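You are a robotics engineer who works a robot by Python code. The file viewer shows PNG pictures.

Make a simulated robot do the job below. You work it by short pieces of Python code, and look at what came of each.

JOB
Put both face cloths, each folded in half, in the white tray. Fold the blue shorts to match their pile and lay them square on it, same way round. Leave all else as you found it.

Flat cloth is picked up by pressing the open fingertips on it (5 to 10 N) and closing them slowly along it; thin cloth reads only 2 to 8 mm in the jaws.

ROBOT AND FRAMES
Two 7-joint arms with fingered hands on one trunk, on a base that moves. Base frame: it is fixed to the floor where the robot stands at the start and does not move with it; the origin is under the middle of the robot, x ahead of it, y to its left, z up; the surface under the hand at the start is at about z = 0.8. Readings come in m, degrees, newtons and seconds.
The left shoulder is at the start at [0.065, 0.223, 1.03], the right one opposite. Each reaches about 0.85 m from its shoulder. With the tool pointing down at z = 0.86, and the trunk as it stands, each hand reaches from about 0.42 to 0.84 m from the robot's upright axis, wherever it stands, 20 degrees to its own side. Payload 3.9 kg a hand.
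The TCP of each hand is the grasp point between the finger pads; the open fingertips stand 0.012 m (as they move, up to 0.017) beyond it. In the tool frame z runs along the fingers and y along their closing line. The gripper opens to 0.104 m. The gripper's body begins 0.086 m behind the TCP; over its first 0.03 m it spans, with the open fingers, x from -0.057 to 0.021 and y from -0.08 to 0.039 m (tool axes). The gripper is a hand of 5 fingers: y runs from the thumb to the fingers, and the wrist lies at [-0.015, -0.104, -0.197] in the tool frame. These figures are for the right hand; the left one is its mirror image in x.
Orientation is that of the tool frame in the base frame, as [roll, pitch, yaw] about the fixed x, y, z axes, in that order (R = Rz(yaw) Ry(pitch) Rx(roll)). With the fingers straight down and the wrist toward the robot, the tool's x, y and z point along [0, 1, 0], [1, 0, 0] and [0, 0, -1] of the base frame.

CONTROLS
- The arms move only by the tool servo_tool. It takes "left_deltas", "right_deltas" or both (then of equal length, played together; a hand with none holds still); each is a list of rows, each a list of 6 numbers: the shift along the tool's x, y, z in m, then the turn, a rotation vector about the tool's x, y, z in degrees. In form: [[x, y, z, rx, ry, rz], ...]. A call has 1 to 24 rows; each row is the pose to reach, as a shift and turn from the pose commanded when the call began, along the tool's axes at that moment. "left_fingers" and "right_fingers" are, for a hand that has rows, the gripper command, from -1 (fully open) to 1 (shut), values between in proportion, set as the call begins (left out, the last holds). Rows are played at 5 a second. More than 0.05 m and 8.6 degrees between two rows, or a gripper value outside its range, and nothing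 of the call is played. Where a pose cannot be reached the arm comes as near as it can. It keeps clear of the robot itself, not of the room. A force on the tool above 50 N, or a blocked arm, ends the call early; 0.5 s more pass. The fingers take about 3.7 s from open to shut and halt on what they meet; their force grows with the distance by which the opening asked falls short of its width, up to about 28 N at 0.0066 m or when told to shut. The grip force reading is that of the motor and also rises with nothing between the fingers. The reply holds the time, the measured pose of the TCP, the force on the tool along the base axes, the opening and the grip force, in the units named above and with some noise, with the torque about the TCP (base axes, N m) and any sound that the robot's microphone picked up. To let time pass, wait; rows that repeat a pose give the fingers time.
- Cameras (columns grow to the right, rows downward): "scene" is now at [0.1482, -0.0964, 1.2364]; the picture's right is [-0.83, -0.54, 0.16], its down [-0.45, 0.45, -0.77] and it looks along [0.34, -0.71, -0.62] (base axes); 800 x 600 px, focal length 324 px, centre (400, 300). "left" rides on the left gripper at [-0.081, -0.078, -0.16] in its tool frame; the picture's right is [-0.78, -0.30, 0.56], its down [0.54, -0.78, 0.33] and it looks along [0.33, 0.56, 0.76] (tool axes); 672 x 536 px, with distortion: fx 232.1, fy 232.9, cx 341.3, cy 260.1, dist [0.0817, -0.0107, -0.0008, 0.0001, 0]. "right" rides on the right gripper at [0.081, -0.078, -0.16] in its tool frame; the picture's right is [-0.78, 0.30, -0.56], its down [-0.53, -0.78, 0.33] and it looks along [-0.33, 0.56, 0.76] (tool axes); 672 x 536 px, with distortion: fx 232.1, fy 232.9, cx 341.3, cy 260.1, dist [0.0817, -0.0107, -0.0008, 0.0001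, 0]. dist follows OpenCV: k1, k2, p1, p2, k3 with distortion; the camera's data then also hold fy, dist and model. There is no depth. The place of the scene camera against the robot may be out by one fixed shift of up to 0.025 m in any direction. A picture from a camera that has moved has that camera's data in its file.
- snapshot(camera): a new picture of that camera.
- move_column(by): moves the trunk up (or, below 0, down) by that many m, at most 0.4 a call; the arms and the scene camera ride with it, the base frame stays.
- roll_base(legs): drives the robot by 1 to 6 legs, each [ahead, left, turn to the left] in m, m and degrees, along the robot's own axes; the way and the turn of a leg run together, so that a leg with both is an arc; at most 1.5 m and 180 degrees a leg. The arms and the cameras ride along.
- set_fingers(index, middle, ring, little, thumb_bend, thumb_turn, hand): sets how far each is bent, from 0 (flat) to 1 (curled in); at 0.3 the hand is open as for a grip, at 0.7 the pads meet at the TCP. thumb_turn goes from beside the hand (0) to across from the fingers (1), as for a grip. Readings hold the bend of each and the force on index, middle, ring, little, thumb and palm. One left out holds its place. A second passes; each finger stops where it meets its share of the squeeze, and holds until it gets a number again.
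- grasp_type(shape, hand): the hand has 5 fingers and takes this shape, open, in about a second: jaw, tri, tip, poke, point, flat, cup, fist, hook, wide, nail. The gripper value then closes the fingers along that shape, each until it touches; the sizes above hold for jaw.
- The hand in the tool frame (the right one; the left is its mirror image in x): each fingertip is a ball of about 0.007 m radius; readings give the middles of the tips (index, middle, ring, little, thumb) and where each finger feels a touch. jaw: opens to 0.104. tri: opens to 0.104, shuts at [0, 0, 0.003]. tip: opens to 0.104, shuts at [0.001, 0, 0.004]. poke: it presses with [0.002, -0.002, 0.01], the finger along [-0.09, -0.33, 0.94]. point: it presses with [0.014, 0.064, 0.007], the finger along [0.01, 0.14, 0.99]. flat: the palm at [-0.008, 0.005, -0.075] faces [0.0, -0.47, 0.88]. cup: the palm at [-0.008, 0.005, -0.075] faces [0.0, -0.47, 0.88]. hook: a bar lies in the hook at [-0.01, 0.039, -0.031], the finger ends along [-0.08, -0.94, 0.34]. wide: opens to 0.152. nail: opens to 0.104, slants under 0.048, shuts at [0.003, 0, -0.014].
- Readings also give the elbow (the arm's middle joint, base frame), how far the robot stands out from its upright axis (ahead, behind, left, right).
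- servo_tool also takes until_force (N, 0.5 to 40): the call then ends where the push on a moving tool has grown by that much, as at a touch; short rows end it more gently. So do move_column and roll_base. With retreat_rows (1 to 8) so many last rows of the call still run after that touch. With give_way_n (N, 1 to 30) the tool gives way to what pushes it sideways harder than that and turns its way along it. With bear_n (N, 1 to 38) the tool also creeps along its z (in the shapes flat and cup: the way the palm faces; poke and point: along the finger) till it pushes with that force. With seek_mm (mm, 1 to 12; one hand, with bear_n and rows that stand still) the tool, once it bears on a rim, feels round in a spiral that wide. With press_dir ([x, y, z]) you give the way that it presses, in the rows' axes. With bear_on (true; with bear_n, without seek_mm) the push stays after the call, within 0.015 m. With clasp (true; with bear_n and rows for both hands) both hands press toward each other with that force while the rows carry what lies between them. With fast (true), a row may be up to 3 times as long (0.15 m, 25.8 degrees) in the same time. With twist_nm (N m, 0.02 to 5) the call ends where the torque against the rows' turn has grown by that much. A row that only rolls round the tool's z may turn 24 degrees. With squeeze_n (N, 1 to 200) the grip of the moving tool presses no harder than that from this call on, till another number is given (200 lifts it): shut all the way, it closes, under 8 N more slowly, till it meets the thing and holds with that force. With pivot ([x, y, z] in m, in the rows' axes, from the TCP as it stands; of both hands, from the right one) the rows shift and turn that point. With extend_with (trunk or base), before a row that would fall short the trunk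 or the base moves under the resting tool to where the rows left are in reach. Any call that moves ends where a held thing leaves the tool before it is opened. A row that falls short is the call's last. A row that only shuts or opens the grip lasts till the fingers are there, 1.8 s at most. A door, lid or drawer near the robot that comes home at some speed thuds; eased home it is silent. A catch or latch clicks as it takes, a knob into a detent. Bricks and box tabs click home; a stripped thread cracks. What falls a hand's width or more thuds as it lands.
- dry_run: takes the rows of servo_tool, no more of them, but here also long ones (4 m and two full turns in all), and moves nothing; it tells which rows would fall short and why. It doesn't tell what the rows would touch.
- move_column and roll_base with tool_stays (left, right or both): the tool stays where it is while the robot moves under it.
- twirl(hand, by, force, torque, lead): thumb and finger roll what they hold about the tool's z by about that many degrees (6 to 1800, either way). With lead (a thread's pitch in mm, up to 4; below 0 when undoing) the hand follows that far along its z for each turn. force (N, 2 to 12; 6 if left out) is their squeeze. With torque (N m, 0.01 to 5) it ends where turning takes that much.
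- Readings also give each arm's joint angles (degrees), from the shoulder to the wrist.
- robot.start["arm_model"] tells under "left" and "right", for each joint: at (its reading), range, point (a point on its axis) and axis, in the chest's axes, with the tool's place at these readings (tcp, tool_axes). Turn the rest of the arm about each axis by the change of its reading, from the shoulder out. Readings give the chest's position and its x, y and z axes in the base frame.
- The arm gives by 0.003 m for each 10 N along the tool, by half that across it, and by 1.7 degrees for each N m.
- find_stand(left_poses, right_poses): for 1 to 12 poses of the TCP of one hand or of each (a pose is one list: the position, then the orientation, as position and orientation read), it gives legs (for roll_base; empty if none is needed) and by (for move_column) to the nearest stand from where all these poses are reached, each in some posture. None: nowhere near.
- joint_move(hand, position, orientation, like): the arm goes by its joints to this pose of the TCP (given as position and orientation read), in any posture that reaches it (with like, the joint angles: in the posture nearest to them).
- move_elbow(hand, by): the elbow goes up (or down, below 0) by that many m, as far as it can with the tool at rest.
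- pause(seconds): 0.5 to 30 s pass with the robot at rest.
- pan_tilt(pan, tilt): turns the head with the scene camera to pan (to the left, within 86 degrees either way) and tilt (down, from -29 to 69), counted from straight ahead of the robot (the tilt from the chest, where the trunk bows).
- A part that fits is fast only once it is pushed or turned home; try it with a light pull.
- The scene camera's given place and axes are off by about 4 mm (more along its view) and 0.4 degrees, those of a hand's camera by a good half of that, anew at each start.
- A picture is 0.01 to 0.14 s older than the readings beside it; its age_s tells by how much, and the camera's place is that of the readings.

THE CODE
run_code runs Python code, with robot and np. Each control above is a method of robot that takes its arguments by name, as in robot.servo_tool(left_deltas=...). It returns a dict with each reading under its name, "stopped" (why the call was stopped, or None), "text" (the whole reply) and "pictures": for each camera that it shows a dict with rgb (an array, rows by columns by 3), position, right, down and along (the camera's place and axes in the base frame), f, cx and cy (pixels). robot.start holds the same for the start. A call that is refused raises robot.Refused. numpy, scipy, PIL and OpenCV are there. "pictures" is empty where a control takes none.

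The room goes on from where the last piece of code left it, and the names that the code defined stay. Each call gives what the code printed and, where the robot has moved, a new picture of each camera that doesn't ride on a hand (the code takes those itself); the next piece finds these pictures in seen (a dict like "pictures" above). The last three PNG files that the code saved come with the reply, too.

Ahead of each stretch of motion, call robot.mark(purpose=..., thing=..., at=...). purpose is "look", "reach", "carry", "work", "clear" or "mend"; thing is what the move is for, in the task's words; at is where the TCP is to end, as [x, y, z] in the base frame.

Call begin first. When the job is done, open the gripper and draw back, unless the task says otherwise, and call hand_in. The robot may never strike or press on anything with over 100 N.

Request:
begin()

```text
The code runs in /workdir/runs/start0.
time_s: 0.0
left_position: [0.5011, -0.0476, 0.9304]
left_orientation: [-179.9, 0.0, 90.0]
left_ft_force: [0.0, 0.0, 0.0]
left_ft_torque: [0.0, 0.0, 0.0]
left_gripper_width: 0.1036
left_grip_force: 0.0
left_shape: jaw
left_bend: [0.3, 0.3, 0.3, 0.3, 0.3, 0.97]
left_finger forces: [0.0, 0.0, 0.0, 0.0, 0.0, 0.0]
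left_fingertips: [[-0.0063, 0.0588, 0.0029], [0.0109, 0.0593, 0.0043], [0.0278, 0.06, -0.0002], [0.0425, 0.0569, -0.0186], [0.0006, -0.0583, 0.0019]]
left_joint angles: [109.4, 11.4, -81.0, 101.9, 62.9, -98.0, 86.4]
left_elbow: [0.387, 0.268, 1.08]
right_position: [0.3259, -0.4467, 1.0119]
right_orientation: [-180.0, 0.0, 90.1]
right_ft_force: [0.0, 0.0, 0.0]
right_ft_torque: [0.0, 0.0, 0.0]
right_gripper_width: 0.1036
right_grip_force: 0.1
right_shape: jaw
right_bend: [0.3, 0.3, 0.3, 0.3, 0.3, 0.97]
right_finger forces: [0.1, 0.0, 0.0, 0.0, 0.1, 0.0]
right_fingertips: [[0.0058, 0.0578, 0.0029], [-0.0115, 0.0595, 0.0037], [-0.0279, 0.059, 0.0], [-0.0427, 0.0569, -0.0191], [0.0, -0.0588, 0.0019]]
right_joint angles: [60.6, 130.9, -33.1, 123.2, 119.2, -57.5, 7.8]
right_elbow: [-0.08, -0.478, 1.177]
trunk travel left (down, up): [-0.157, 0.234]
robot x, y, heading: [-0.0005, -0.002, -0.1]
stands out: [0.58, 0.43, 0.32, 0.55]
chest position: [0.027, -0.002, 1.0376]
chest axes: [[0.9809, 0.0004, -0.1947], [0.0, 1.0, 0.002], [0.1947, -0.0019, 0.9809]]
head pan, tilt: [-57.4, 32.4]
at 0 s; pictures: scene
```

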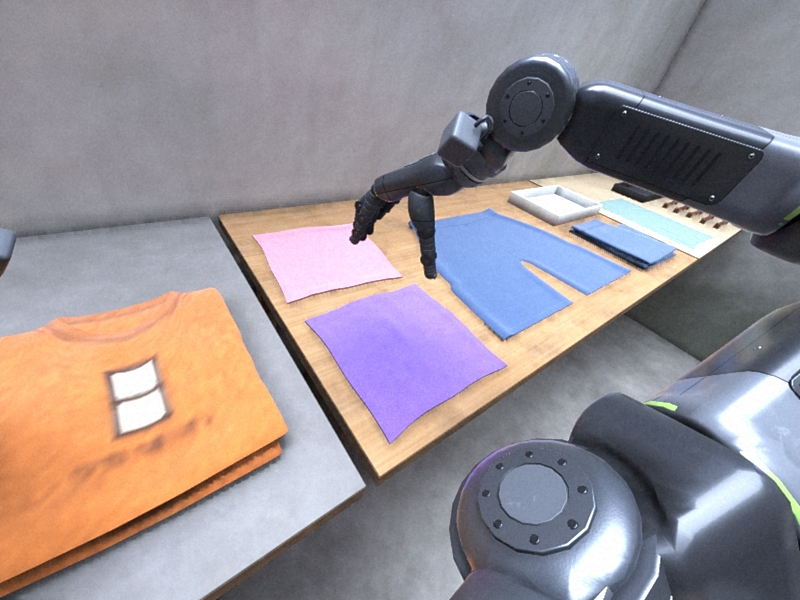

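```python
from PIL import Image
import json
print(robot.start.keys())
for k,v in robot.start.items():
    if k not in ('pictures','text'): print(k, v)
for k,v in robot.start['pictures'].items():
    print(k,{a:b for a,b in v.items() if a!='rgb'})
S0=robot.start['pictures']['scene']
for c in ('left','right'):
    r=robot.snapshot(camera=c)
    p=r['pictures'][c]
    print({a:b for a,b in p.items() if a!='rgb'})
    Image.fromarray(p['rgb']).save(c+'.png')
Image.fromarray(S0['rgb']).crop((200,130,800,500)).resize((1800,1110),Image.LANCZOS).save('s0.png')
```

```text
dict_keys(['stopped', 'text', 'time_s', 'left_position', 'left_orientation', 'left_ft_force', 'left_ft_torque', 'left_gripper_width', 'left_grip_force', 'left_shape', 'left_bend', 'left_finger forces', 'left_fingertips', 'left_joint angles', 'left_elbow', 'right_position', 'right_orientation', 'right_ft_force', 'right_ft_torque', 'right_gripper_width', 'right_grip_force', 'right_shape', 'right_bend', 'right_finger forces', 'right_fingertips', 'right_joint angles', 'right_elbow', 'trunk travel left (down, up)', 'robot x, y, heading', 'stands out', 'chest position', 'chest axes', 'head pan, tilt', 'pictures', 'arm_model'])
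stopped None
time_s 0.0
left_position [0.5011, -0.0476, 0.9304]
left_orientation [-179.9, 0.0, 90.0]
left_ft_force [0.0, 0.0, 0.0]
left_ft_torque [0.0, 0.0, 0.0]
left_gripper_width 0.1036
left_grip_force 0.0
left_shape jaw
left_bend [0.3, 0.3, 0.3, 0.3, 0.3, 0.97]
left_finger forces [0.0, 0.0, 0.0, 0.0, 0.0, 0.0]
left_fingertips [[-0.0063, 0.0588, 0.0029], [0.0109, 0.0593, 0.0043], [0.0278, 0.06, -0.0002], [0.0425, 0.0569, -0.0186], [0.0006, -0.0583, 0.0019]]
left_joint angles [109.4, 11.4, -81.0, 101.9, 62.9, -98.0, 86.4]
left_elbow [0.387, 0.268, 1.08]
right_position [0.3259, -0.4467, 1.0119]
right_orientation [-180.0, 0.0, 90.1]
right_ft_force [0.0, 0.0, 0.0]
right_ft_torque [0.0, 0.0, 0.0]
right_gripper_width 0.1036
right_grip_force 0.1
right_shape jaw
right_bend [0.3, 0.3, 0.3, 0.3, 0.3, 0.97]
right_finger forces [0.1, 0.0, 0.0, 0.0, 0.1, 0.0]
right_fingertips [[0.0058, 0.0578, 0.0029], [-0.0115, 0.0595, 0.0037], [-0.0279, 0.059, 0.0], [-0.0427, 0.0569, -0.0191], [0.0, -0.0588, 0.0019]]
right_joint angles [60.6, 130.9, -33.1, 123.2, 119.2, -57.5, 7.8]
right_elbow [-0.08, -0.478, 1.177]
trunk travel left (down, up) [-0.157, 0.234]
robot x, y, heading [-0.0005, -0.002, -0.1]
stands out [0.58, 0.43, 0.32, 0.55]
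chest position [0.027, -0.002, 1.0376]
chest axes [[0.9809, 0.0004, -0.1947], [0.0, 1.0, 0.002], [0.1947, -0.0019, 0.9809]]
head pan, tilt [-57.4, 32.4]
arm_model {'left': {'at': [109.4, 11.4, -80.99, 101.94, 62.88, -97.98, 86.39], 'range': [[-66.0, 170.0], [-23.0, 147.0], [-147.0, 147.0], [2.0, 144.0], [-164.0, 164.0], [-115.0, 115.0], [-172.0, 172.0]], 'point': [[0.0392, 0.1556, 0.0002], [0.0392, 0.2251, 0.0001], [0.13, 0.2445, 0.0321], [0.3447, 0.2706, 0.1111], [0.3573, 0.1748, 0.1322], [0.3444, -0.0283, 0.1615], [0.3854, -0.0284, 0.1248]], 'axis': [[-0.0004, -1.0, 0.0019], [-0.3329, 0.0019, 0.943], [-0.9244, -0.1979, -0.3259], [0.3579, -0.1554, -0.9207], [0.0625, 0.9878, -0.1424], [-0.6661, -0.065, -0.743], [-0.7447, 0.0028, 0.6673]], 'slides': [False, False, False, False, False, False, False], 'tcp': [0.485, -0.044, -0.0118], 'tool_axes': [[0.0007, 1.0, -0.0034], [0.9812, -0.0001, 0.1932], [0.1932, -0.0035, -0.9812]]}, 'right': {'at': [60.6, 130.86, -33.1, 123.25, 119.19, -57.47, 7.81], 'range': [[-66.0, 170.0], [-23.0, 147.0], [-147.0, 147.0], [2.0, 144.0], [-164.0, 164.0], [-115.0, 115.0], [-172.0, 172.0]], 'point': [[0.039, -0.1515, 0.0008], [0.039, -0.221, 0.0009], [-0.017, -0.2953, 0.0326], [-0.1325, -0.4756, 0.1171], [-0.0409, -0.481, 0.1539], [0.1559, -0.4571, 0.2084], [0.1969, -0.4572, 0.1718]], 'axis': [[-0.0004, -1.0, 0.0019], [-0.4903, -0.0015, -0.8716], [-0.5705, -0.7554, 0.3222], [-0.2842, 0.5497, 0.7856], [0.9572, 0.1159, 0.2651], [0.0908, -0.9903, 0.105], [0.7463, -0.0021, -0.6656]], 'slides': [False, False, False, False, False, False, False], 'tcp': [0.2969, -0.4427, 0.0353], 'tool_axes': [[-0.0004, 1.0, -0.0036], [0.9807, 0.001, 0.1955], [0.1955, -0.0034, -0.9807]]}}
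scene {'position': array([ 0.1482, -0.0964,  1.2364]), 'right': array([-0.8264, -0.5389,  0.163 ]), 'down': array([-0.4476,  0.4533, -0.7708]), 'along': array([ 0.3415, -0.71  , -0.6159]), 'f': 324.3, 'cx': 400.0, 'cy': 300.0, 'age_s': 0.108}
right {'position': array([ 0.2478, -0.3658,  1.1714]), 'right': array([ 0.296 , -0.7761,  0.5568]), 'down': array([-0.776 , -0.5353, -0.3335]), 'along': array([ 0.5569, -0.3334, -0.7608]), 'f': 232.1, 'cx': 341.3, 'cy': 260.1, 'fy': 232.9, 'dist': array([ 0.0817, -0.0107, -0.0008,  0.0001,  0.    ]), 'model': 'radial', 'age_s': 0.096}
left {'position': array([ 0.4235, -0.128 ,  1.0903]), 'right': array([-0.2969, -0.776 , -0.5564]), 'down': array([-0.7772,  0.535 , -0.3313]), 'along': array([ 0.5548,  0.3341, -0.762 ]), 'f': 232.1, 'cx': 341.3, 'cy': 260.1, 'fy': 232.9, 'dist': array([ 0.0817, -0.0107, -0.0008,  0.0001,  0.    ]), 'model': 'radial', 'age_s': 0.103}
{'position': array([ 0.4235, -0.128 ,  1.0903]), 'right': array([-0.2969, -0.776 , -0.5564]), 'down': array([-0.7772,  0.535 , -0.3313]), 'along': array([ 0.5548,  0.3341, -0.762 ]), 'f': 232.1, 'cx': 341.3, 'cy': 260.1, 'fy': 232.9, 'dist': array([ 0.0817, -0.0107, -0.0008,  0.0001,  0.    ]), 'model': 'radial', 'age_s': 0.103}
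{'position': array([ 0.2478, -0.3658,  1.1714]), 'right': array([ 0.296 , -0.7761,  0.5568]), 'down': array([-0.776 , -0.5353, -0.3335]), 'along': array([ 0.5569, -0.3334, -0.7608]), 'f': 232.1, 'cx': 341.3, 'cy': 260.1, 'fy': 232.9, 'dist': array([ 0.0817, -0.0107, -0.0008,  0.0001,  0.    ]), 'model': 'radial', 'age_s': 0.096}
at 0 s; pictures: left.png, right.png, s0.png
```

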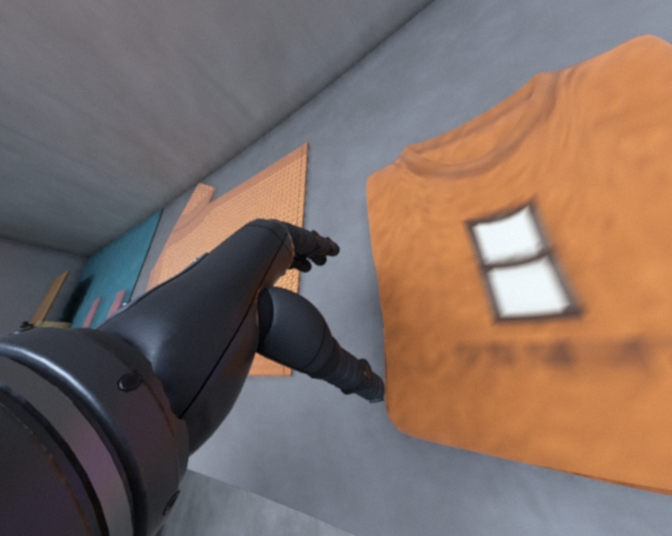

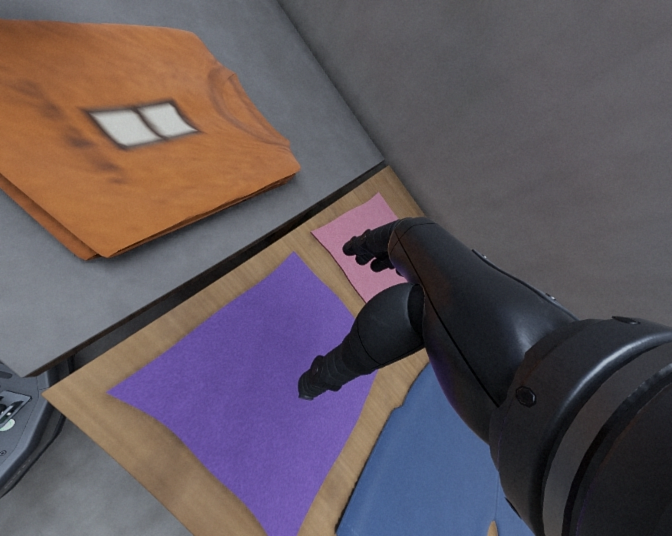

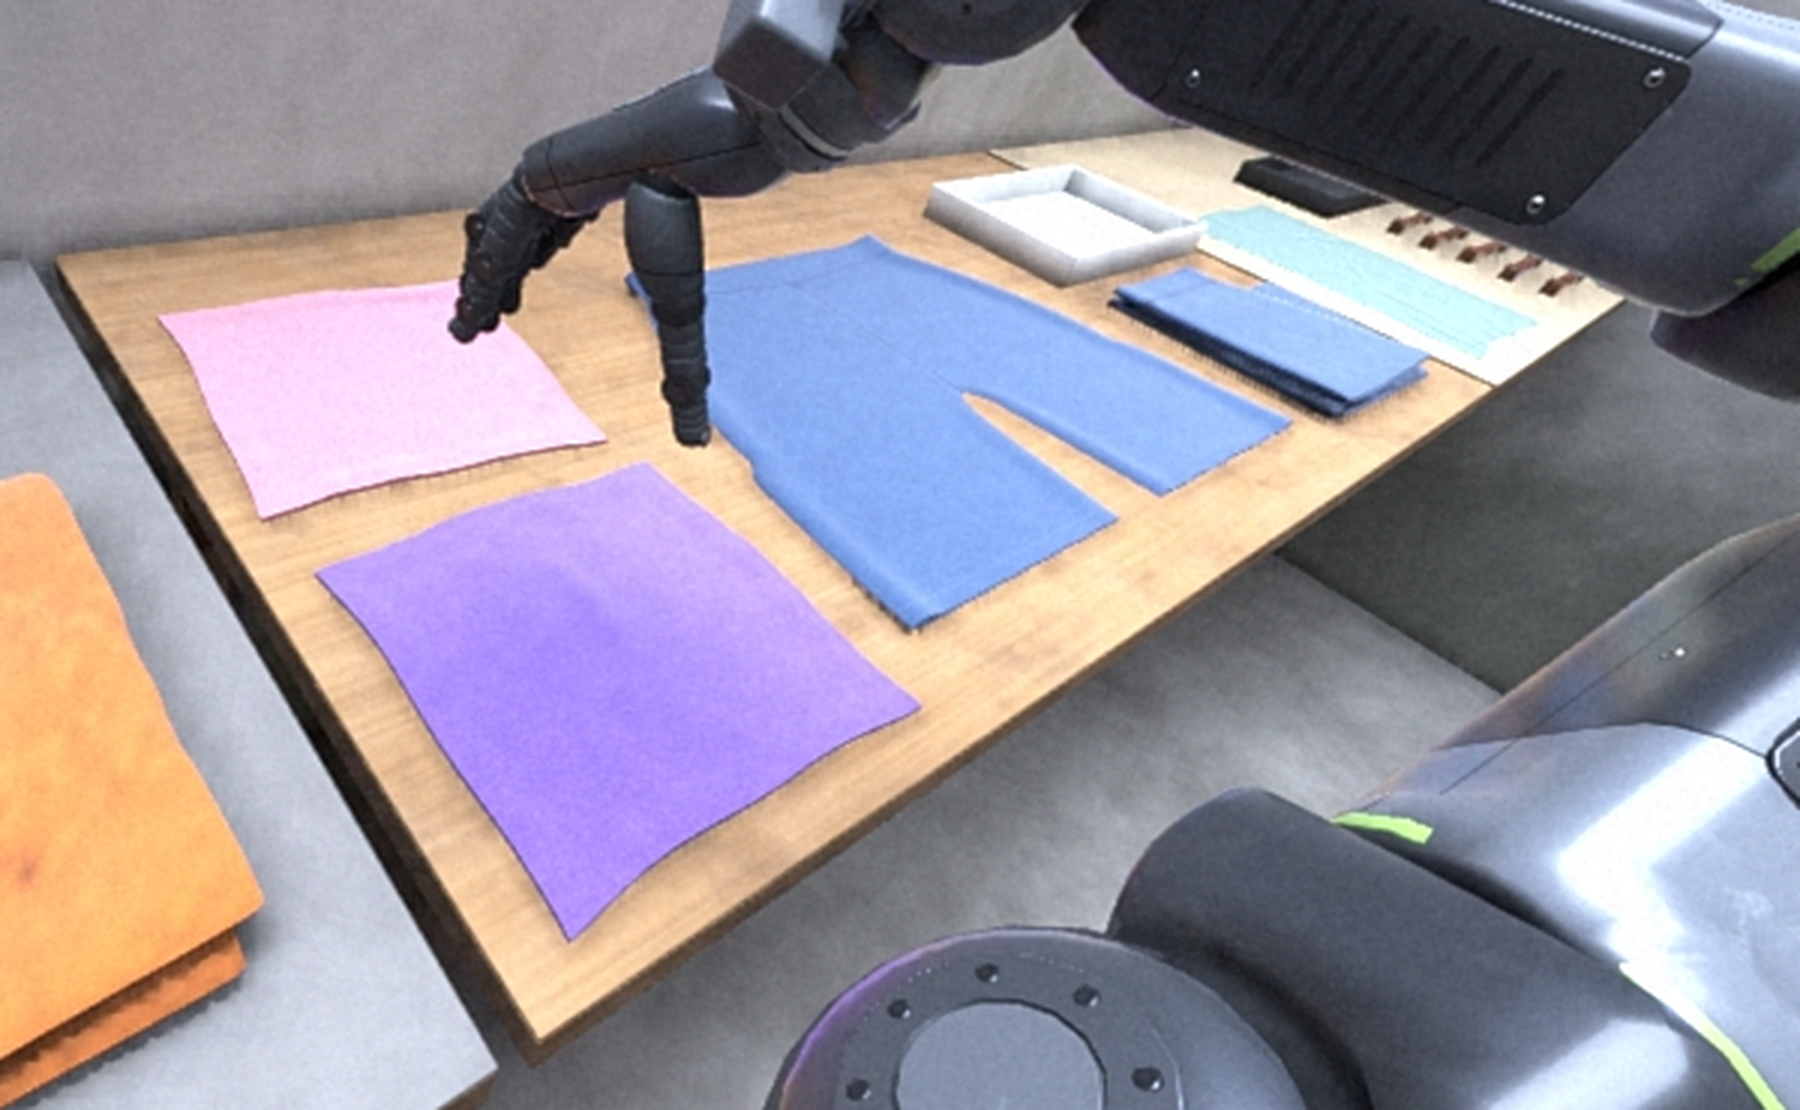

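```python
import cv2
from scipy.spatial.transform import Rotation as Rot
def ray(p,u,v):
    if 'dist' in p:
        K=np.array([[p['f'],0,p['cx']],[0,p['fy'],p['cy']],[0,0,1]])
        x,y=cv2.undistortPoints(np.array([[[u,v]]],float),K,np.array(p['dist'],float))[0,0]
    else:
        x,y=(u-p['cx'])/p['f'],(v-p['cy'])/p['f']
    d=x*np.array(p['right'])+y*np.array(p['down'])+np.array(p['along'])
    return np.array(p['position']),d/np.linalg.norm(d)
def hit(p,u,v,z=0.8):
    o,d=ray(p,u,v); return o+d*(z-o[2])/d[2]
def proj(p,X):
    X=np.asarray(X,float)-np.array(p['position'])
    zc=X@np.array(p['along']); x=X@np.array(p['right'])/zc; y=X@np.array(p['down'])/zc
    if 'dist' in p:
        k1,k2,p1,p2,k3=p['dist']; r2=x*x+y*y; s=1+k1*r2+k2*r2**2+k3*r2**3
        bad=r2>4.5
        x,y=x*s+2*p1*x*y+p2*(r2+2*x*x), y*s+p1*(r2+2*y*y)+2*p2*x*y
        u,v=p['f']*x+p['cx'],p['fy']*y+p['cy']
        u=np.where(bad,-1e4,u)
    else: u,v=p['f']*x+p['cx'],p['f']*y+p['cy']
    return np.where(zc>0.01,u,-1e4),v
def tri(*obs):
    A=np.zeros((3,3));b=np.zeros(3);R=[]
    for p,u,v in obs:
        o,d=ray(p,u,v);M=np.eye(3)-np.outer(d,d);A+=M;b+=M@o;R.append((o,M))
    X=np.linalg.solve(A,b);return X,[round(float(np.linalg.norm(M@(X-o))),4) for o,M in R]
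R0=robot.snapshot(camera='right')['pictures']['right']
L0=robot.snapshot(camera='left')['pictures']['left']
for n,a,b in [('purple near left',(390,443),(108,393)),('purple far left',(305,321),(294,251)),('pink near left',(287,303),(311,232)),('pink far left',(253,235),(378,193)),('table near corner',(379,477),(42,394)),('table far corner',(218,215),(388,165))]:
    print(n,tri((S0,*a),(R0,*b)),hit(S0,*a),hit(R0,*b))
def top(p,x0,x1,y0,y1,z=0.8,res=0.001):
    xs=np.arange(x1,x0,-res); ys=np.arange(y1,y0,-res)
    X,Y=np.meshgrid(xs,ys,indexing='ij')
    u,v=proj(p,np.stack([X,Y,np.full_like(X,z)],-1))
    return cv2.remap(p['rgb'],u.astype(np.float32),v.astype(np.float32),cv2.INTER_CUBIC)
im=top(S0,-1.2,1.0,-1.8,0.2,res=0.002)
for x in np.arange(-1.2,1.01,0.2):
    r=int((1.0-x)/0.002); cv2.line(im,(0,r),(im.shape[1],r),(255,255,0),1); cv2.putText(im,'%.1f'%x,(2,r-2),0,0.5,(255,0,0),1)
for y in np.arange(-1.8,0.21,0.2):
    c=int((0.2-y)/0.002); cv2.line(im,(c,0),(c,im.shape[0]),(255,255,0),1); cv2.putText(im,'%.1f'%y,(c+2,12),0,0.5,(255,0,0),1)
Image.fromarray(im).save('top.png')
```

```text
purple near left (array([ 0.2207987 , -0.33385018,  0.78142031]), [0.0086, 0.0086]) [ 0.22523844 -0.32054776  0.8       ] [ 0.21462217 -0.33870751  0.8       ]
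purple far left (array([ 0.50107692, -0.43664311,  0.77106816]), [0.0073, 0.0073]) [ 0.48738219 -0.41612281  0.8       ] [ 0.47514055 -0.43265106  0.8       ]
pink near left (array([ 0.56689405, -0.45004845,  0.77007463]), [0.0078, 0.0078]) [ 0.54960586 -0.4289387   0.8       ] [ 0.53423294 -0.44444589  0.8       ]
pink far left (array([ 0.84474476, -0.58185495,  0.76334528]), [0.0087, 0.0087]) [ 0.80513841 -0.55015548  0.8       ] [ 0.77744885 -0.55987088  0.8       ]
table near corner (array([ 0.20700994, -0.28876644,  0.77423581]), [0.0085, 0.0085]) [ 0.21101147 -0.27464253  0.8       ] [ 0.20237065 -0.29696205  0.8       ]
table far corner (array([ 1.00144252, -0.58562183,  0.76020705]), [0.0078, 0.0078]) [ 0.94492365 -0.55095887  0.8       ] [ 0.91413229 -0.56135513  0.8       ]
at 0 s; pictures: top.png
```

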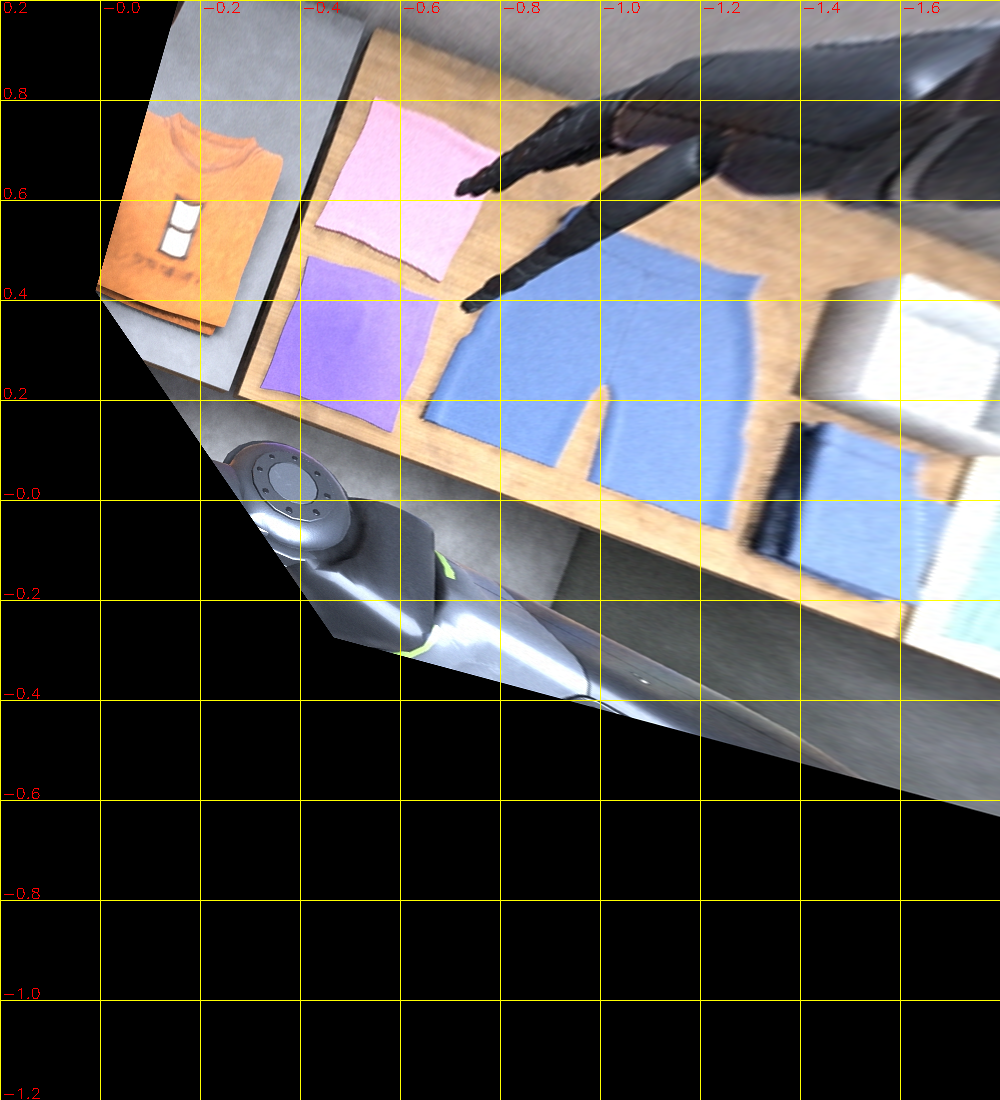

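```python
def Rof(o): return Rot.from_euler('xyz',o,degrees=True).as_matrix()
def tips(r,h): return np.array(r[h+'_position'])+np.array(r[h+'_fingertips'])@Rof(r[h+'_orientation']).T
T=tips(robot.start,'right'); print(T); print(np.array(proj(S0,T)).T); print(np.array(proj(R0,T)).T)
def zoom(p,u0,v0,u1,v1,s=4,pts=None,grid=10,name='z.png'):
    rgb=p['rgb'] if isinstance(p,dict) else p
    im=np.array(Image.fromarray(rgb).crop((u0,v0,u1,v1)).resize(((u1-u0)*s,(v1-v0)*s),Image.BICUBIC))
    if grid:
        for u in range((u0//grid+1)*grid,u1,grid):
            c=int((u-u0+.5)*s); cv2.line(im,(c,0),(c,6),(255,255,0),1)
            if u%(2*grid)==0: cv2.putText(im,str(u),(c-12,18),0,0.4,(255,255,0),1)
        for v in range((v0//grid+1)*grid,v1,grid):
            c=int((v-v0+.5)*s); cv2.line(im,(0,c),(6,c),(255,255,0),1)
            if v%(2*grid)==0: cv2.putText(im,str(v),(8,c+4),0,0.4,(255,255,0),1)
    if pts is not None:
        for u,v in pts: cv2.circle(im,(int((u-u0+.5)*s),int((v-v0+.5)*s)),3,(255,0,0),-1)
    Image.fromarray(im).save(name)
zoom(S0,200,190,520,490,4,np.array(proj(S0,T)).T,name='a.png')
zoom(R0,20,140,420,536,3,np.array(proj(R0,T)).T,name='b.png')
zoom(S0,490,160,760,290,6,name='c.png')
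```

```text
[[ 0.38368979 -0.44079913  1.009     ]
 [ 0.38541998 -0.45809614  1.0082    ]
 [ 0.3849486  -0.47449698  1.0119    ]
 [ 0.38287444 -0.48930063  1.031     ]
 [ 0.26710009 -0.44680263  1.01      ]]
[[367.86403925 239.85339961]
 [374.02340219 236.11127336]
 [381.05282632 230.61584721]
 [389.52783803 216.64227155]
 [440.58740467 271.60450758]]
[[349.59000066 248.52115705]
 [362.86203452 257.11939189]
 [377.22941701 265.03409963]
 [401.582782   268.60158444]
 [309.87840915 381.83309215]]
at 0 s; pictures: a.png, b.png, c.png
```

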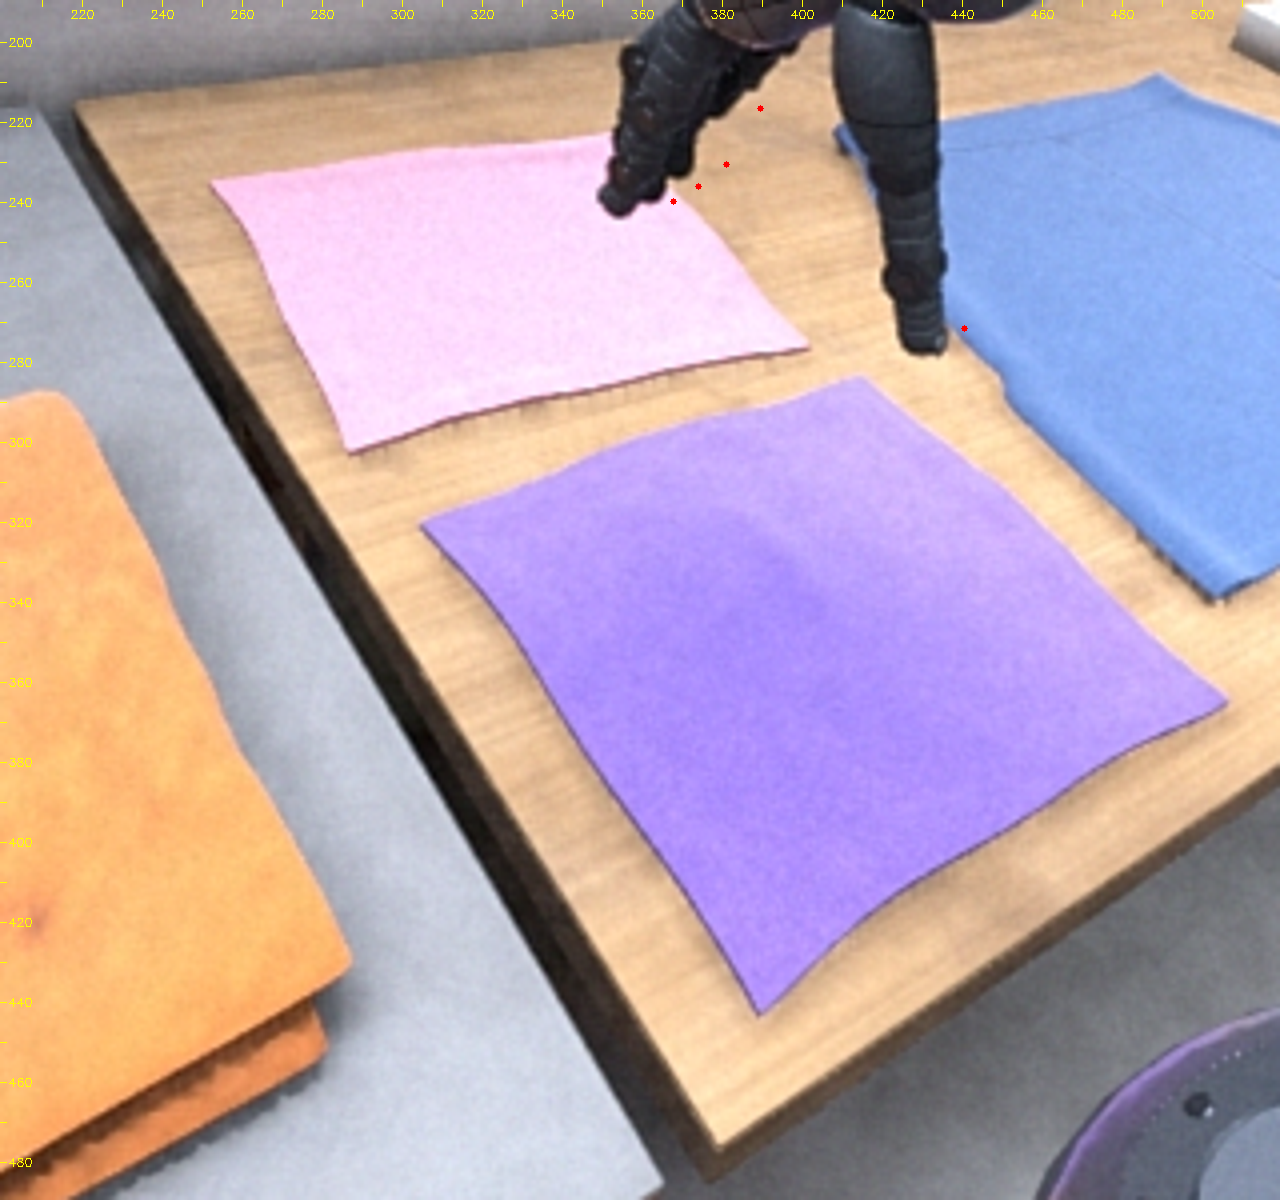

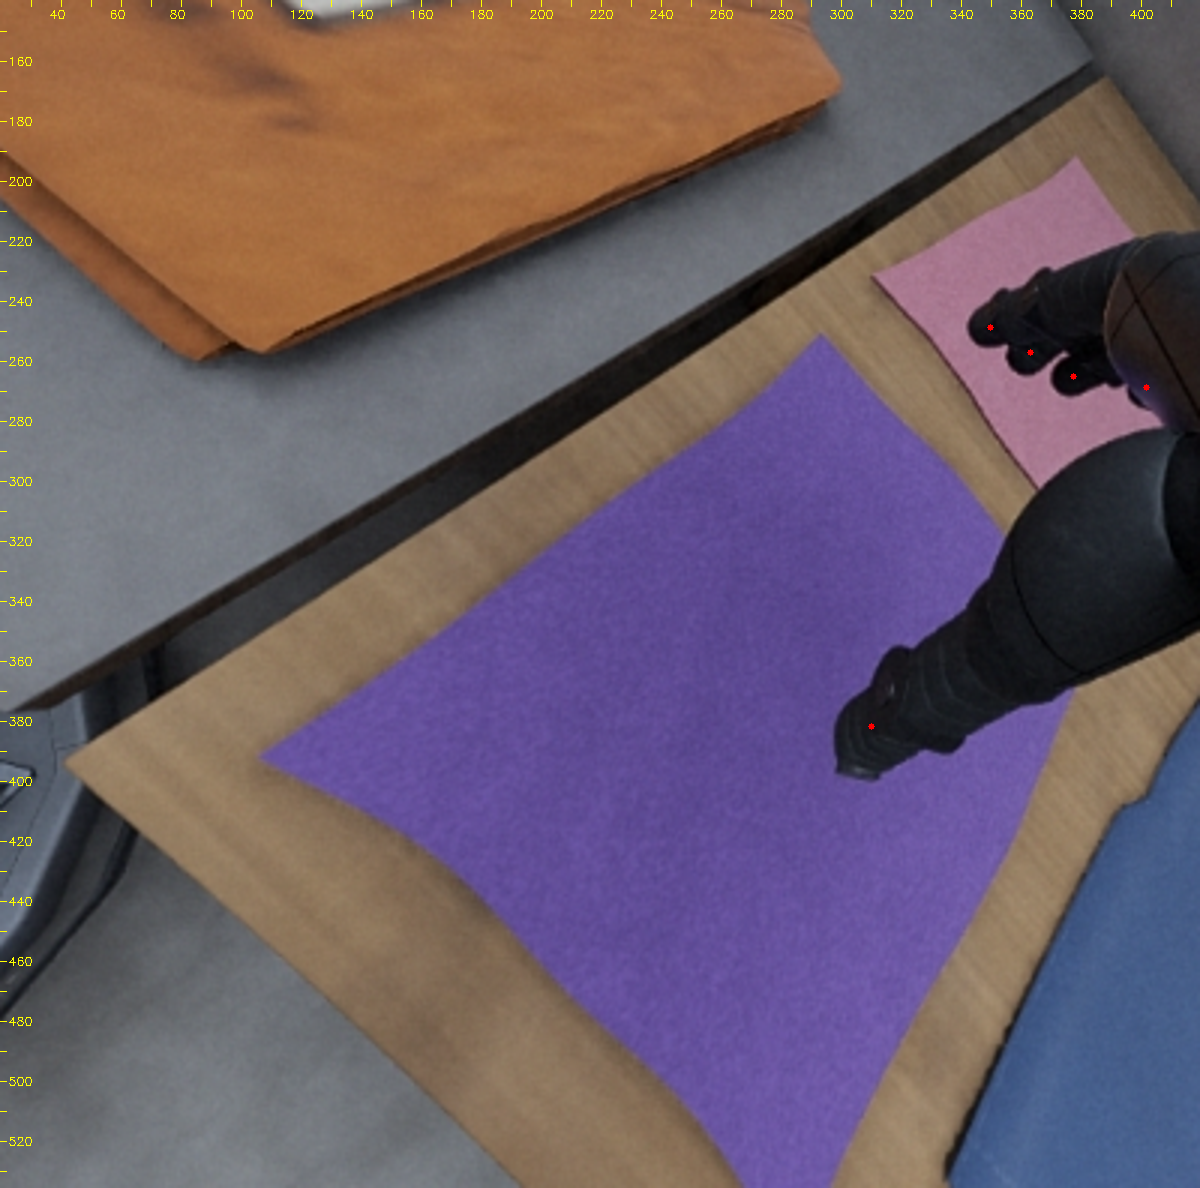

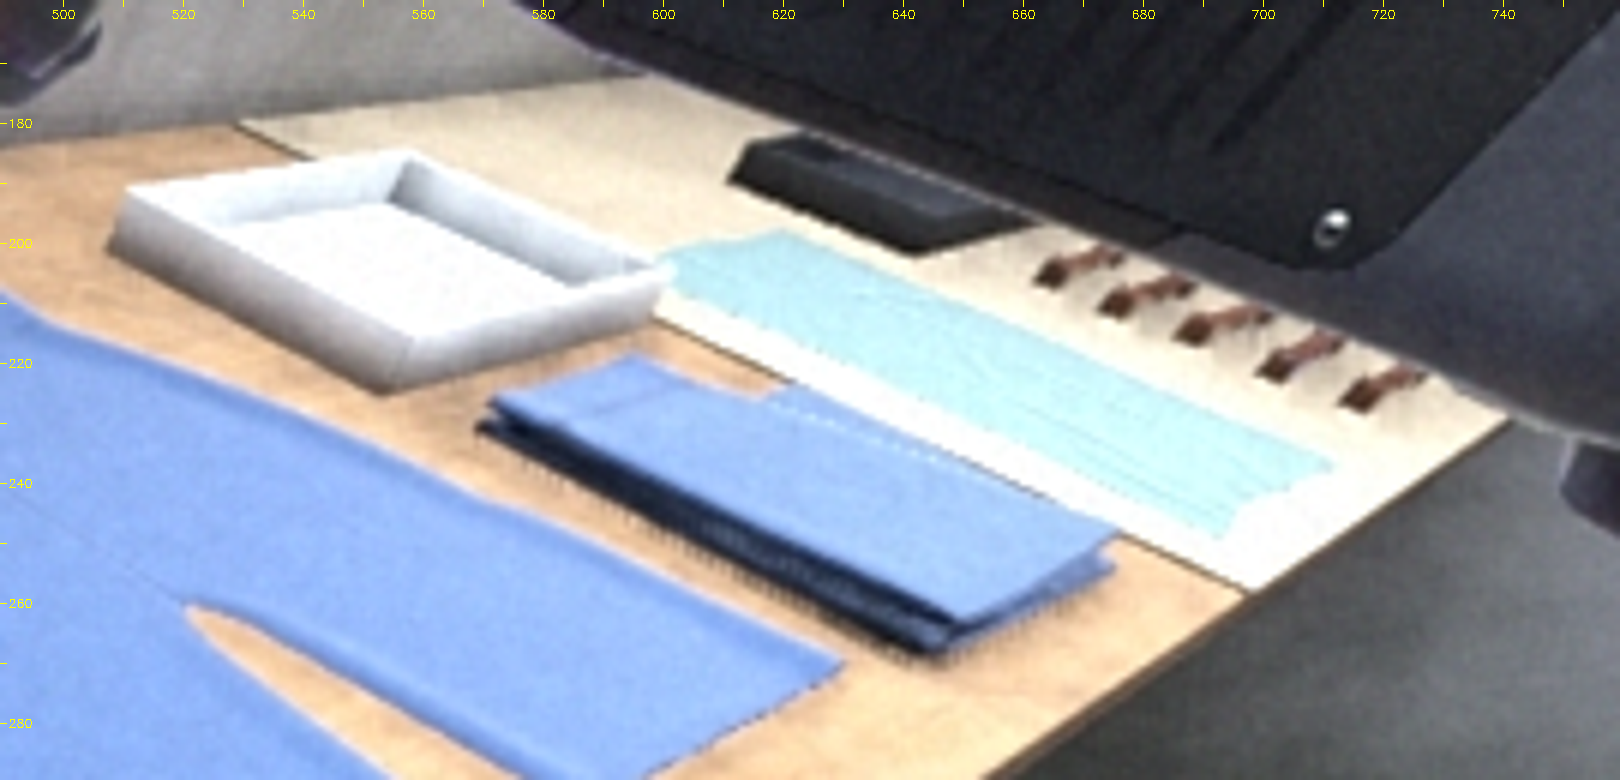

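```python
from scipy.optimize import least_squares
def adj(p,sh,rv=(0,0,0)):
    q=dict(p); q['position']=np.array(p['position'])+sh
    M=np.stack([p['right'],p['down'],p['along']],1)@Rot.from_rotvec(rv).as_matrix()
    q['right'],q['down'],q['along']=M.T; return q
pairs=[((389.5,443),(105.5,392),.002),((304,320.5),(293.3,250.3),.002),((286.5,302.3),(310.3,231.3),.002),((251.8,234.5),(378.3,191.5),.002),((379.5,476),(41,393.5),0),((217.8,214.8),(388.5,164.8),0)]
def res(x):
    s=adj(S0,x[:3],x[4:7]); r=adj(R0,x[10:13],x[7:10]); out=[]
    for a,b,dz in pairs:
        X=(hit(s,*a,x[3]+dz)+hit(r,*b,x[3]+dz))/2
        out+=list(np.array(proj(s,X))-a)+list(np.array(proj(r,X))-b)
    for i,uv in [(0,(354.3,238.3)),(1,(361.3,234.8)),(2,(368.5,229.5)),(4,(429.5,269.5))]:
        out+=list((np.array(proj(s,T[i]))-uv)*(0.7 if i<4 else 0.3))
    out+=list(x[4:7]/0.005)+list(x[7:10]/0.003)+list(x[10:13]/0.0015)+list(x[:3]/0.02)
    return np.array(out,float)
s=least_squares(res,np.r_[0,0,0,0.8,np.zeros(9)]); print(s.x.round(4),s.fun.round(1))
print(np.sqrt(np.diag(np.linalg.inv(s.jac.T@s.jac))).round(4))
SH=s.x[:3]; ZT=s.x[3]; SRV=s.x[4:7]
S=adj(S0,SH,SRV)
e0,e1,e2=hit(S,379.5,476,ZT),hit(S,696,258,ZT),hit(S,217.8,214.8,ZT)
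print(e0,e1,e2,np.degrees(np.arctan2(*(e0-e1)[[1,0]]))-90,np.degrees(np.arctan2(*(e2-e0)[[1,0]])))
H=np.degrees(np.arctan2(*(e0-e1)[[1,0]]))-90
RT=Rot.from_euler('z',H,degrees=True).as_matrix()
for n,uv,dz in [('pu',(389.5,443),0),('pu',(304,320.5),0),('pu',(414.5,283),0),('pu',(506.5,365),0),('pk',(286.5,302.3),0),('pk',(251.8,234.5),0),('pk',(402,276.5),0),('sh hem',(503,339),0),('sh hem',(572,303),0),('sh hem',(587,294),0),('sh hem',(630,270),0),('sh crotch',(520,260),0),('sh waist',(489,208),0),('sh waist',(408,222),0),('tray',(553,225),0),('tray',(507,201),0),('tray',(598,212),0),('pile',(645,269),0),('pile',(569,231),0),('pile',(675,254),0.01),('edge',(379.5,476),0),('edge',(696,258),0),('back',(217.8,214.8),0)]:
    print(n,(hit(S,*uv,ZT+dz)@RT).round(3))
print(tri((S,287,430),(R0,107,257)))
```

```text
[-6.100e-03 -2.330e-02 -7.200e-03  8.015e-01 -1.700e-03  9.000e-04
 -1.500e-03  7.000e-04  8.000e-04  4.000e-04  2.000e-04 -0.000e+00
  6.000e-04] [ 0.1  0.5  1.  -0.4 -0.2 -0.2 -0.2  0.2 -0.2  0.3  0.4  0.2  0.1  0.3
  0.3 -0.1  0.1 -0.5 -0.9  0.1  0.2  0.2  0.1 -0.1  0.  -0.  -0.1 -0.3
  0.2 -0.5 -0.1  0.6 -0.3  0.2 -0.3  0.2  0.3  0.1  0.1 -0.   0.4 -0.3
 -1.2 -0.4]
[0.0036 0.0056 0.0042 0.0087 0.0046 0.0041 0.0037 0.0025 0.0029 0.0028
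 0.0013 0.0015 0.0014]
[ 0.20276846 -0.2954357   0.80152688] [-0.2723199  -1.58806747  0.80152688] [ 0.91915063 -0.56304266  0.80152688] -20.18018343200079 -20.48334255899646
pu [ 0.321 -0.243  0.802]
pu [ 0.595 -0.241  0.802]
pu [ 0.601 -0.513  0.802]
pu [ 0.326 -0.513  0.802]
pk [ 0.656 -0.233  0.802]
pk [ 0.931 -0.256  0.802]
pk [ 0.634 -0.501  0.802]
sh hem [ 0.375 -0.563  0.802]
sh hem [ 0.371 -0.833  0.802]
sh hem [ 0.372 -0.914  0.802]
sh hem [ 0.373 -1.194  0.802]
sh crotch [ 0.561 -0.875  0.802]
sh waist [ 0.86  -1.083  0.802]
sh waist [ 0.863 -0.696  0.802]
tray [ 0.671 -1.228  0.802]
tray [ 0.887 -1.227  0.802]
tray [ 0.676 -1.599  0.802]
pile [ 0.352 -1.259  0.802]
pile [ 0.617 -1.249  0.802]
pile [ 0.34  -1.49   0.812]
edge [ 0.292 -0.207  0.802]
edge [ 0.292 -1.585  0.802]
back [ 1.057 -0.211  0.802]
(array([ 0.3234158 , -0.25747095,  0.83099425]), [0.0, 0.0])
at 0 s; pictures: none, as the robot has not moved
```

```python
H=-20.2; RT=Rot.from_euler('z',H,degrees=True).as_matrix()
def W(t): return RT@np.asarray(t,float)      # table frame -> base frame
def Tb(w): return np.asarray(w,float)@RT     # base frame -> table frame
last=robot.start
def show(r):
    print('t',r['time_s'],'stopped',r['stopped'],'| base',Tb(list(r['robot x, y, heading'][:2])+[0])[:2].round(4),round(r['robot x, y, heading'][2]-H,2))
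    for h in ('left','right'):
        print(' ',h,Tb(r[h+'_position']).round(4),r[h+'_orientation'],'F',r[h+'_ft_force'],'w',r[h+'_gripper_width'],'g',r[h+'_grip_force'],'ff',r[h+'_finger forces'],'q',r[h+'_joint angles'],'el',Tb(r[h+'_elbow']).round(2))
def leg_to(a,b,dh=0):
    x,y,h=last['robot x, y, heading']; d=W([a,b,0])[:2]-[x,y]
    c,s=np.cos(np.radians(h)),np.sin(np.radians(h)); d=np.array([c*d[0]+s*d[1],-s*d[0]+c*d[1]])
    th=np.radians(H+dh-h)
    if abs(th)>1e-4:
        V=np.array([[np.sin(th),-(1-np.cos(th))],[1-np.cos(th),np.sin(th)]])/th; d=np.linalg.solve(V,d)
    return [float(d[0]),float(d[1]),float(np.degrees(th))]
robot.mark(purpose='reach',thing='face cloths',at=W([0.46,-0.49,0.82]).round(3).tolist())
lg=leg_to(-0.01,-0.378); print(lg)
last=robot.roll_base(legs=[lg]); show(last)
robot.mark(purpose='look',thing='face cloths',at=last['right_position'])
last=robot.pan_tilt(pan=0,tilt=32); show(last); print(last['text'])
```

```text
[-0.07606010256237747, -0.3702939144669745, -20.1]
t 3.0 stopped None | base [-0.0111 -0.3771] -0.1
  left [ 0.4916 -0.4246  0.9304] [-179.8, -0.1, 69.9] F [0.5, 0.3, 0.3] w 0.1036 g 0.0 ff [0.0, 0.0, 0.0, 0.0, 0.1, 0.0] q [109.4, 11.3, -81.0, 101.8, 62.9, -98.0, 86.3] el [ 0.38 -0.11  1.08]
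  right [ 0.3171 -0.8239  1.0117] [180.0, -0.2, 69.9] F [0.0, 0.1, 0.0] w 0.1036 g 0.1 ff [0.0, 0.0, 0.1, 0.1, 0.0, 0.0] q [60.6, 130.8, -33.1, 123.1, 119.3, -57.6, 7.8] el [-0.09 -0.86  1.18]
t 4.7 stopped None | base [-0.011  -0.3771] -0.1
  left [ 0.4918 -0.4242  0.9304] [-179.8, -0.1, 69.9] F [0.6, 0.2, 0.2] w 0.1036 g 0.2 ff [0.0, 0.0, 0.0, 0.0, 0.0, 0.1] q [109.4, 11.3, -81.0, 101.8, 62.9, -98.0, 86.3] el [ 0.38 -0.11  1.08]
  right [ 0.3172 -0.823   1.012 ] [-180.0, -0.1, 70.0] F [-0.1, -0.1, 0.1] w 0.1036 g 0.0 ff [0.0, 0.0, 0.0, 0.1, 0.1, 0.1] q [60.6, 130.8, -33.1, 123.2, 119.3, -57.6, 7.8] el [-0.09 -0.86  1.18]
time_s: 4.7
left_position: [0.3151, -0.5679, 0.9304]
left_orientation: [-179.8, -0.1, 69.9]
left_ft_force: [0.6, 0.2, 0.2]
left_ft_torque: [-0.02, 0.1, -0.03]
left_gripper_width: 0.1036
left_grip_force: 0.2
left_shape: jaw
left_bend: [0.3, 0.3, 0.3, 0.3, 0.3, 0.97]
left_finger forces: [0.0, 0.0, 0.0, 0.0, 0.0, 0.1]
left_fingertips: [[-0.0063, 0.0588, 0.0029], [0.0109, 0.0593, 0.0043], [0.0278, 0.06, -0.0002], [0.0425, 0.0569, -0.0186], [0.0006, -0.0583, 0.0019]]
left_joint angles: [109.4, 11.3, -81.0, 101.8, 62.9, -98.0, 86.3]
left_elbow: [0.316, -0.232, 1.08]
right_position: [0.0135, -0.8819, 1.012]
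right_orientation: [-180.0, -0.1, 70.0]
right_ft_force: [-0.1, -0.1, 0.1]
right_ft_torque: [0.01, 0.0, 0.0]
right_gripper_width: 0.1036
right_grip_force: 0.0
right_shape: jaw
right_bend: [0.3, 0.3, 0.3, 0.3, 0.3, 0.97]
right_finger forces: [0.0, 0.0, 0.0, 0.1, 0.1, 0.1]
right_fingertips: [[0.0058, 0.0578, 0.0029], [-0.0115, 0.0595, 0.0037], [-0.0279, 0.059, 0.0], [-0.0427, 0.0569, -0.0191], [0.0, -0.0588, 0.0019]]
right_joint angles: [60.6, 130.8, -33.1, 123.2, 119.3, -57.6, 7.8]
right_elbow: [-0.378, -0.772, 1.177]
trunk travel left (down, up): [-0.157, 0.234]
robot x, y, heading: [-0.1405, -0.3501, -20.3]
stands out: [0.58, 0.43, 0.32, 0.55]
chest position: [-0.1145, -0.3617, 1.0376]
chest axes: [[0.9214, -0.3363, -0.1947], [0.3432, 0.9392, 0.0019], [0.1822, -0.0686, 0.9809]]
head pan, tilt: [0.0, 32.1]
at 5 s; pictures: scene
```

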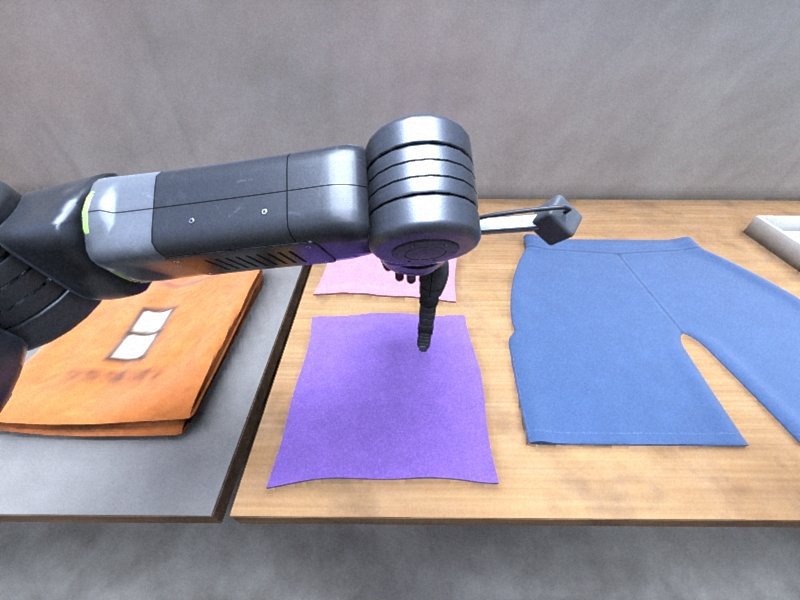

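```python
S1=seen['scene']; print({a:b for a,b in S1.items() if a!='rgb'})
L1=robot.snapshot(camera='left')['pictures']['left']; R1=robot.snapshot(camera='right')['pictures']['right']
Image.fromarray(L1['rgb']).save('l.png'); Image.fromarray(R1['rgb']).save('r.png')
T1=tips(last,'left')
Rz=lambda d: Rot.from_euler('z',d,degrees=True).as_matrix()
M0=np.stack([S0['right'],S0['down'],S0['along']],1); M1=np.stack([S1['right'],S1['down'],S1['along']],1)
for n,sh in [('base',SH),('robot',Rz(-20.2)@SH),('cam',M1@M0.T@SH)]:
    q=adj(S1,sh,SRV); print(n,np.array(proj(q,T1)).T.round(1).tolist(),[Tb(hit(q,*uv,ZT)).round(3) for uv in [(267,488),(498,484),(312,317),(465,316)]])
zoom(S1,240,230,560,530,4,name='a.png')
```

```text
{'position': array([ 0.0469, -0.4212,  1.2272]), 'right': array([-0.3438, -0.9391, -0.0018]), 'down': array([-0.6434,  0.237 , -0.7279]), 'along': array([ 0.684 , -0.2491, -0.6856]), 'f': 324.3, 'cx': 400.0, 'cy': 300.0, 'age_s': 0.085}
base [[419.7, 276.3], [407.6, 276.8], [395.7, 274.0], [384.9, 264.9], [418.2, 339.4]] [array([ 0.316, -0.248,  0.802]), array([ 0.32 , -0.518,  0.802]), array([ 0.59 , -0.246,  0.802]), array([ 0.593, -0.518,  0.802])]
robot [[419.9, 272.6], [407.9, 273.1], [396.2, 270.3], [385.6, 261.2], [418.5, 333.8]] [array([ 0.307, -0.247,  0.802]), array([ 0.312, -0.517,  0.802]), array([ 0.582, -0.245,  0.802]), array([ 0.585, -0.518,  0.802])]
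cam [[425.7, 279.9], [413.2, 280.5], [401.1, 277.6], [390.1, 268.4], [425.6, 346.1]] [array([ 0.327, -0.242,  0.802]), array([ 0.332, -0.509,  0.802]), array([ 0.599, -0.24 ,  0.802]), array([ 0.602, -0.51 ,  0.802])]
at 5 s; pictures: l.png, r.png, a.png
```

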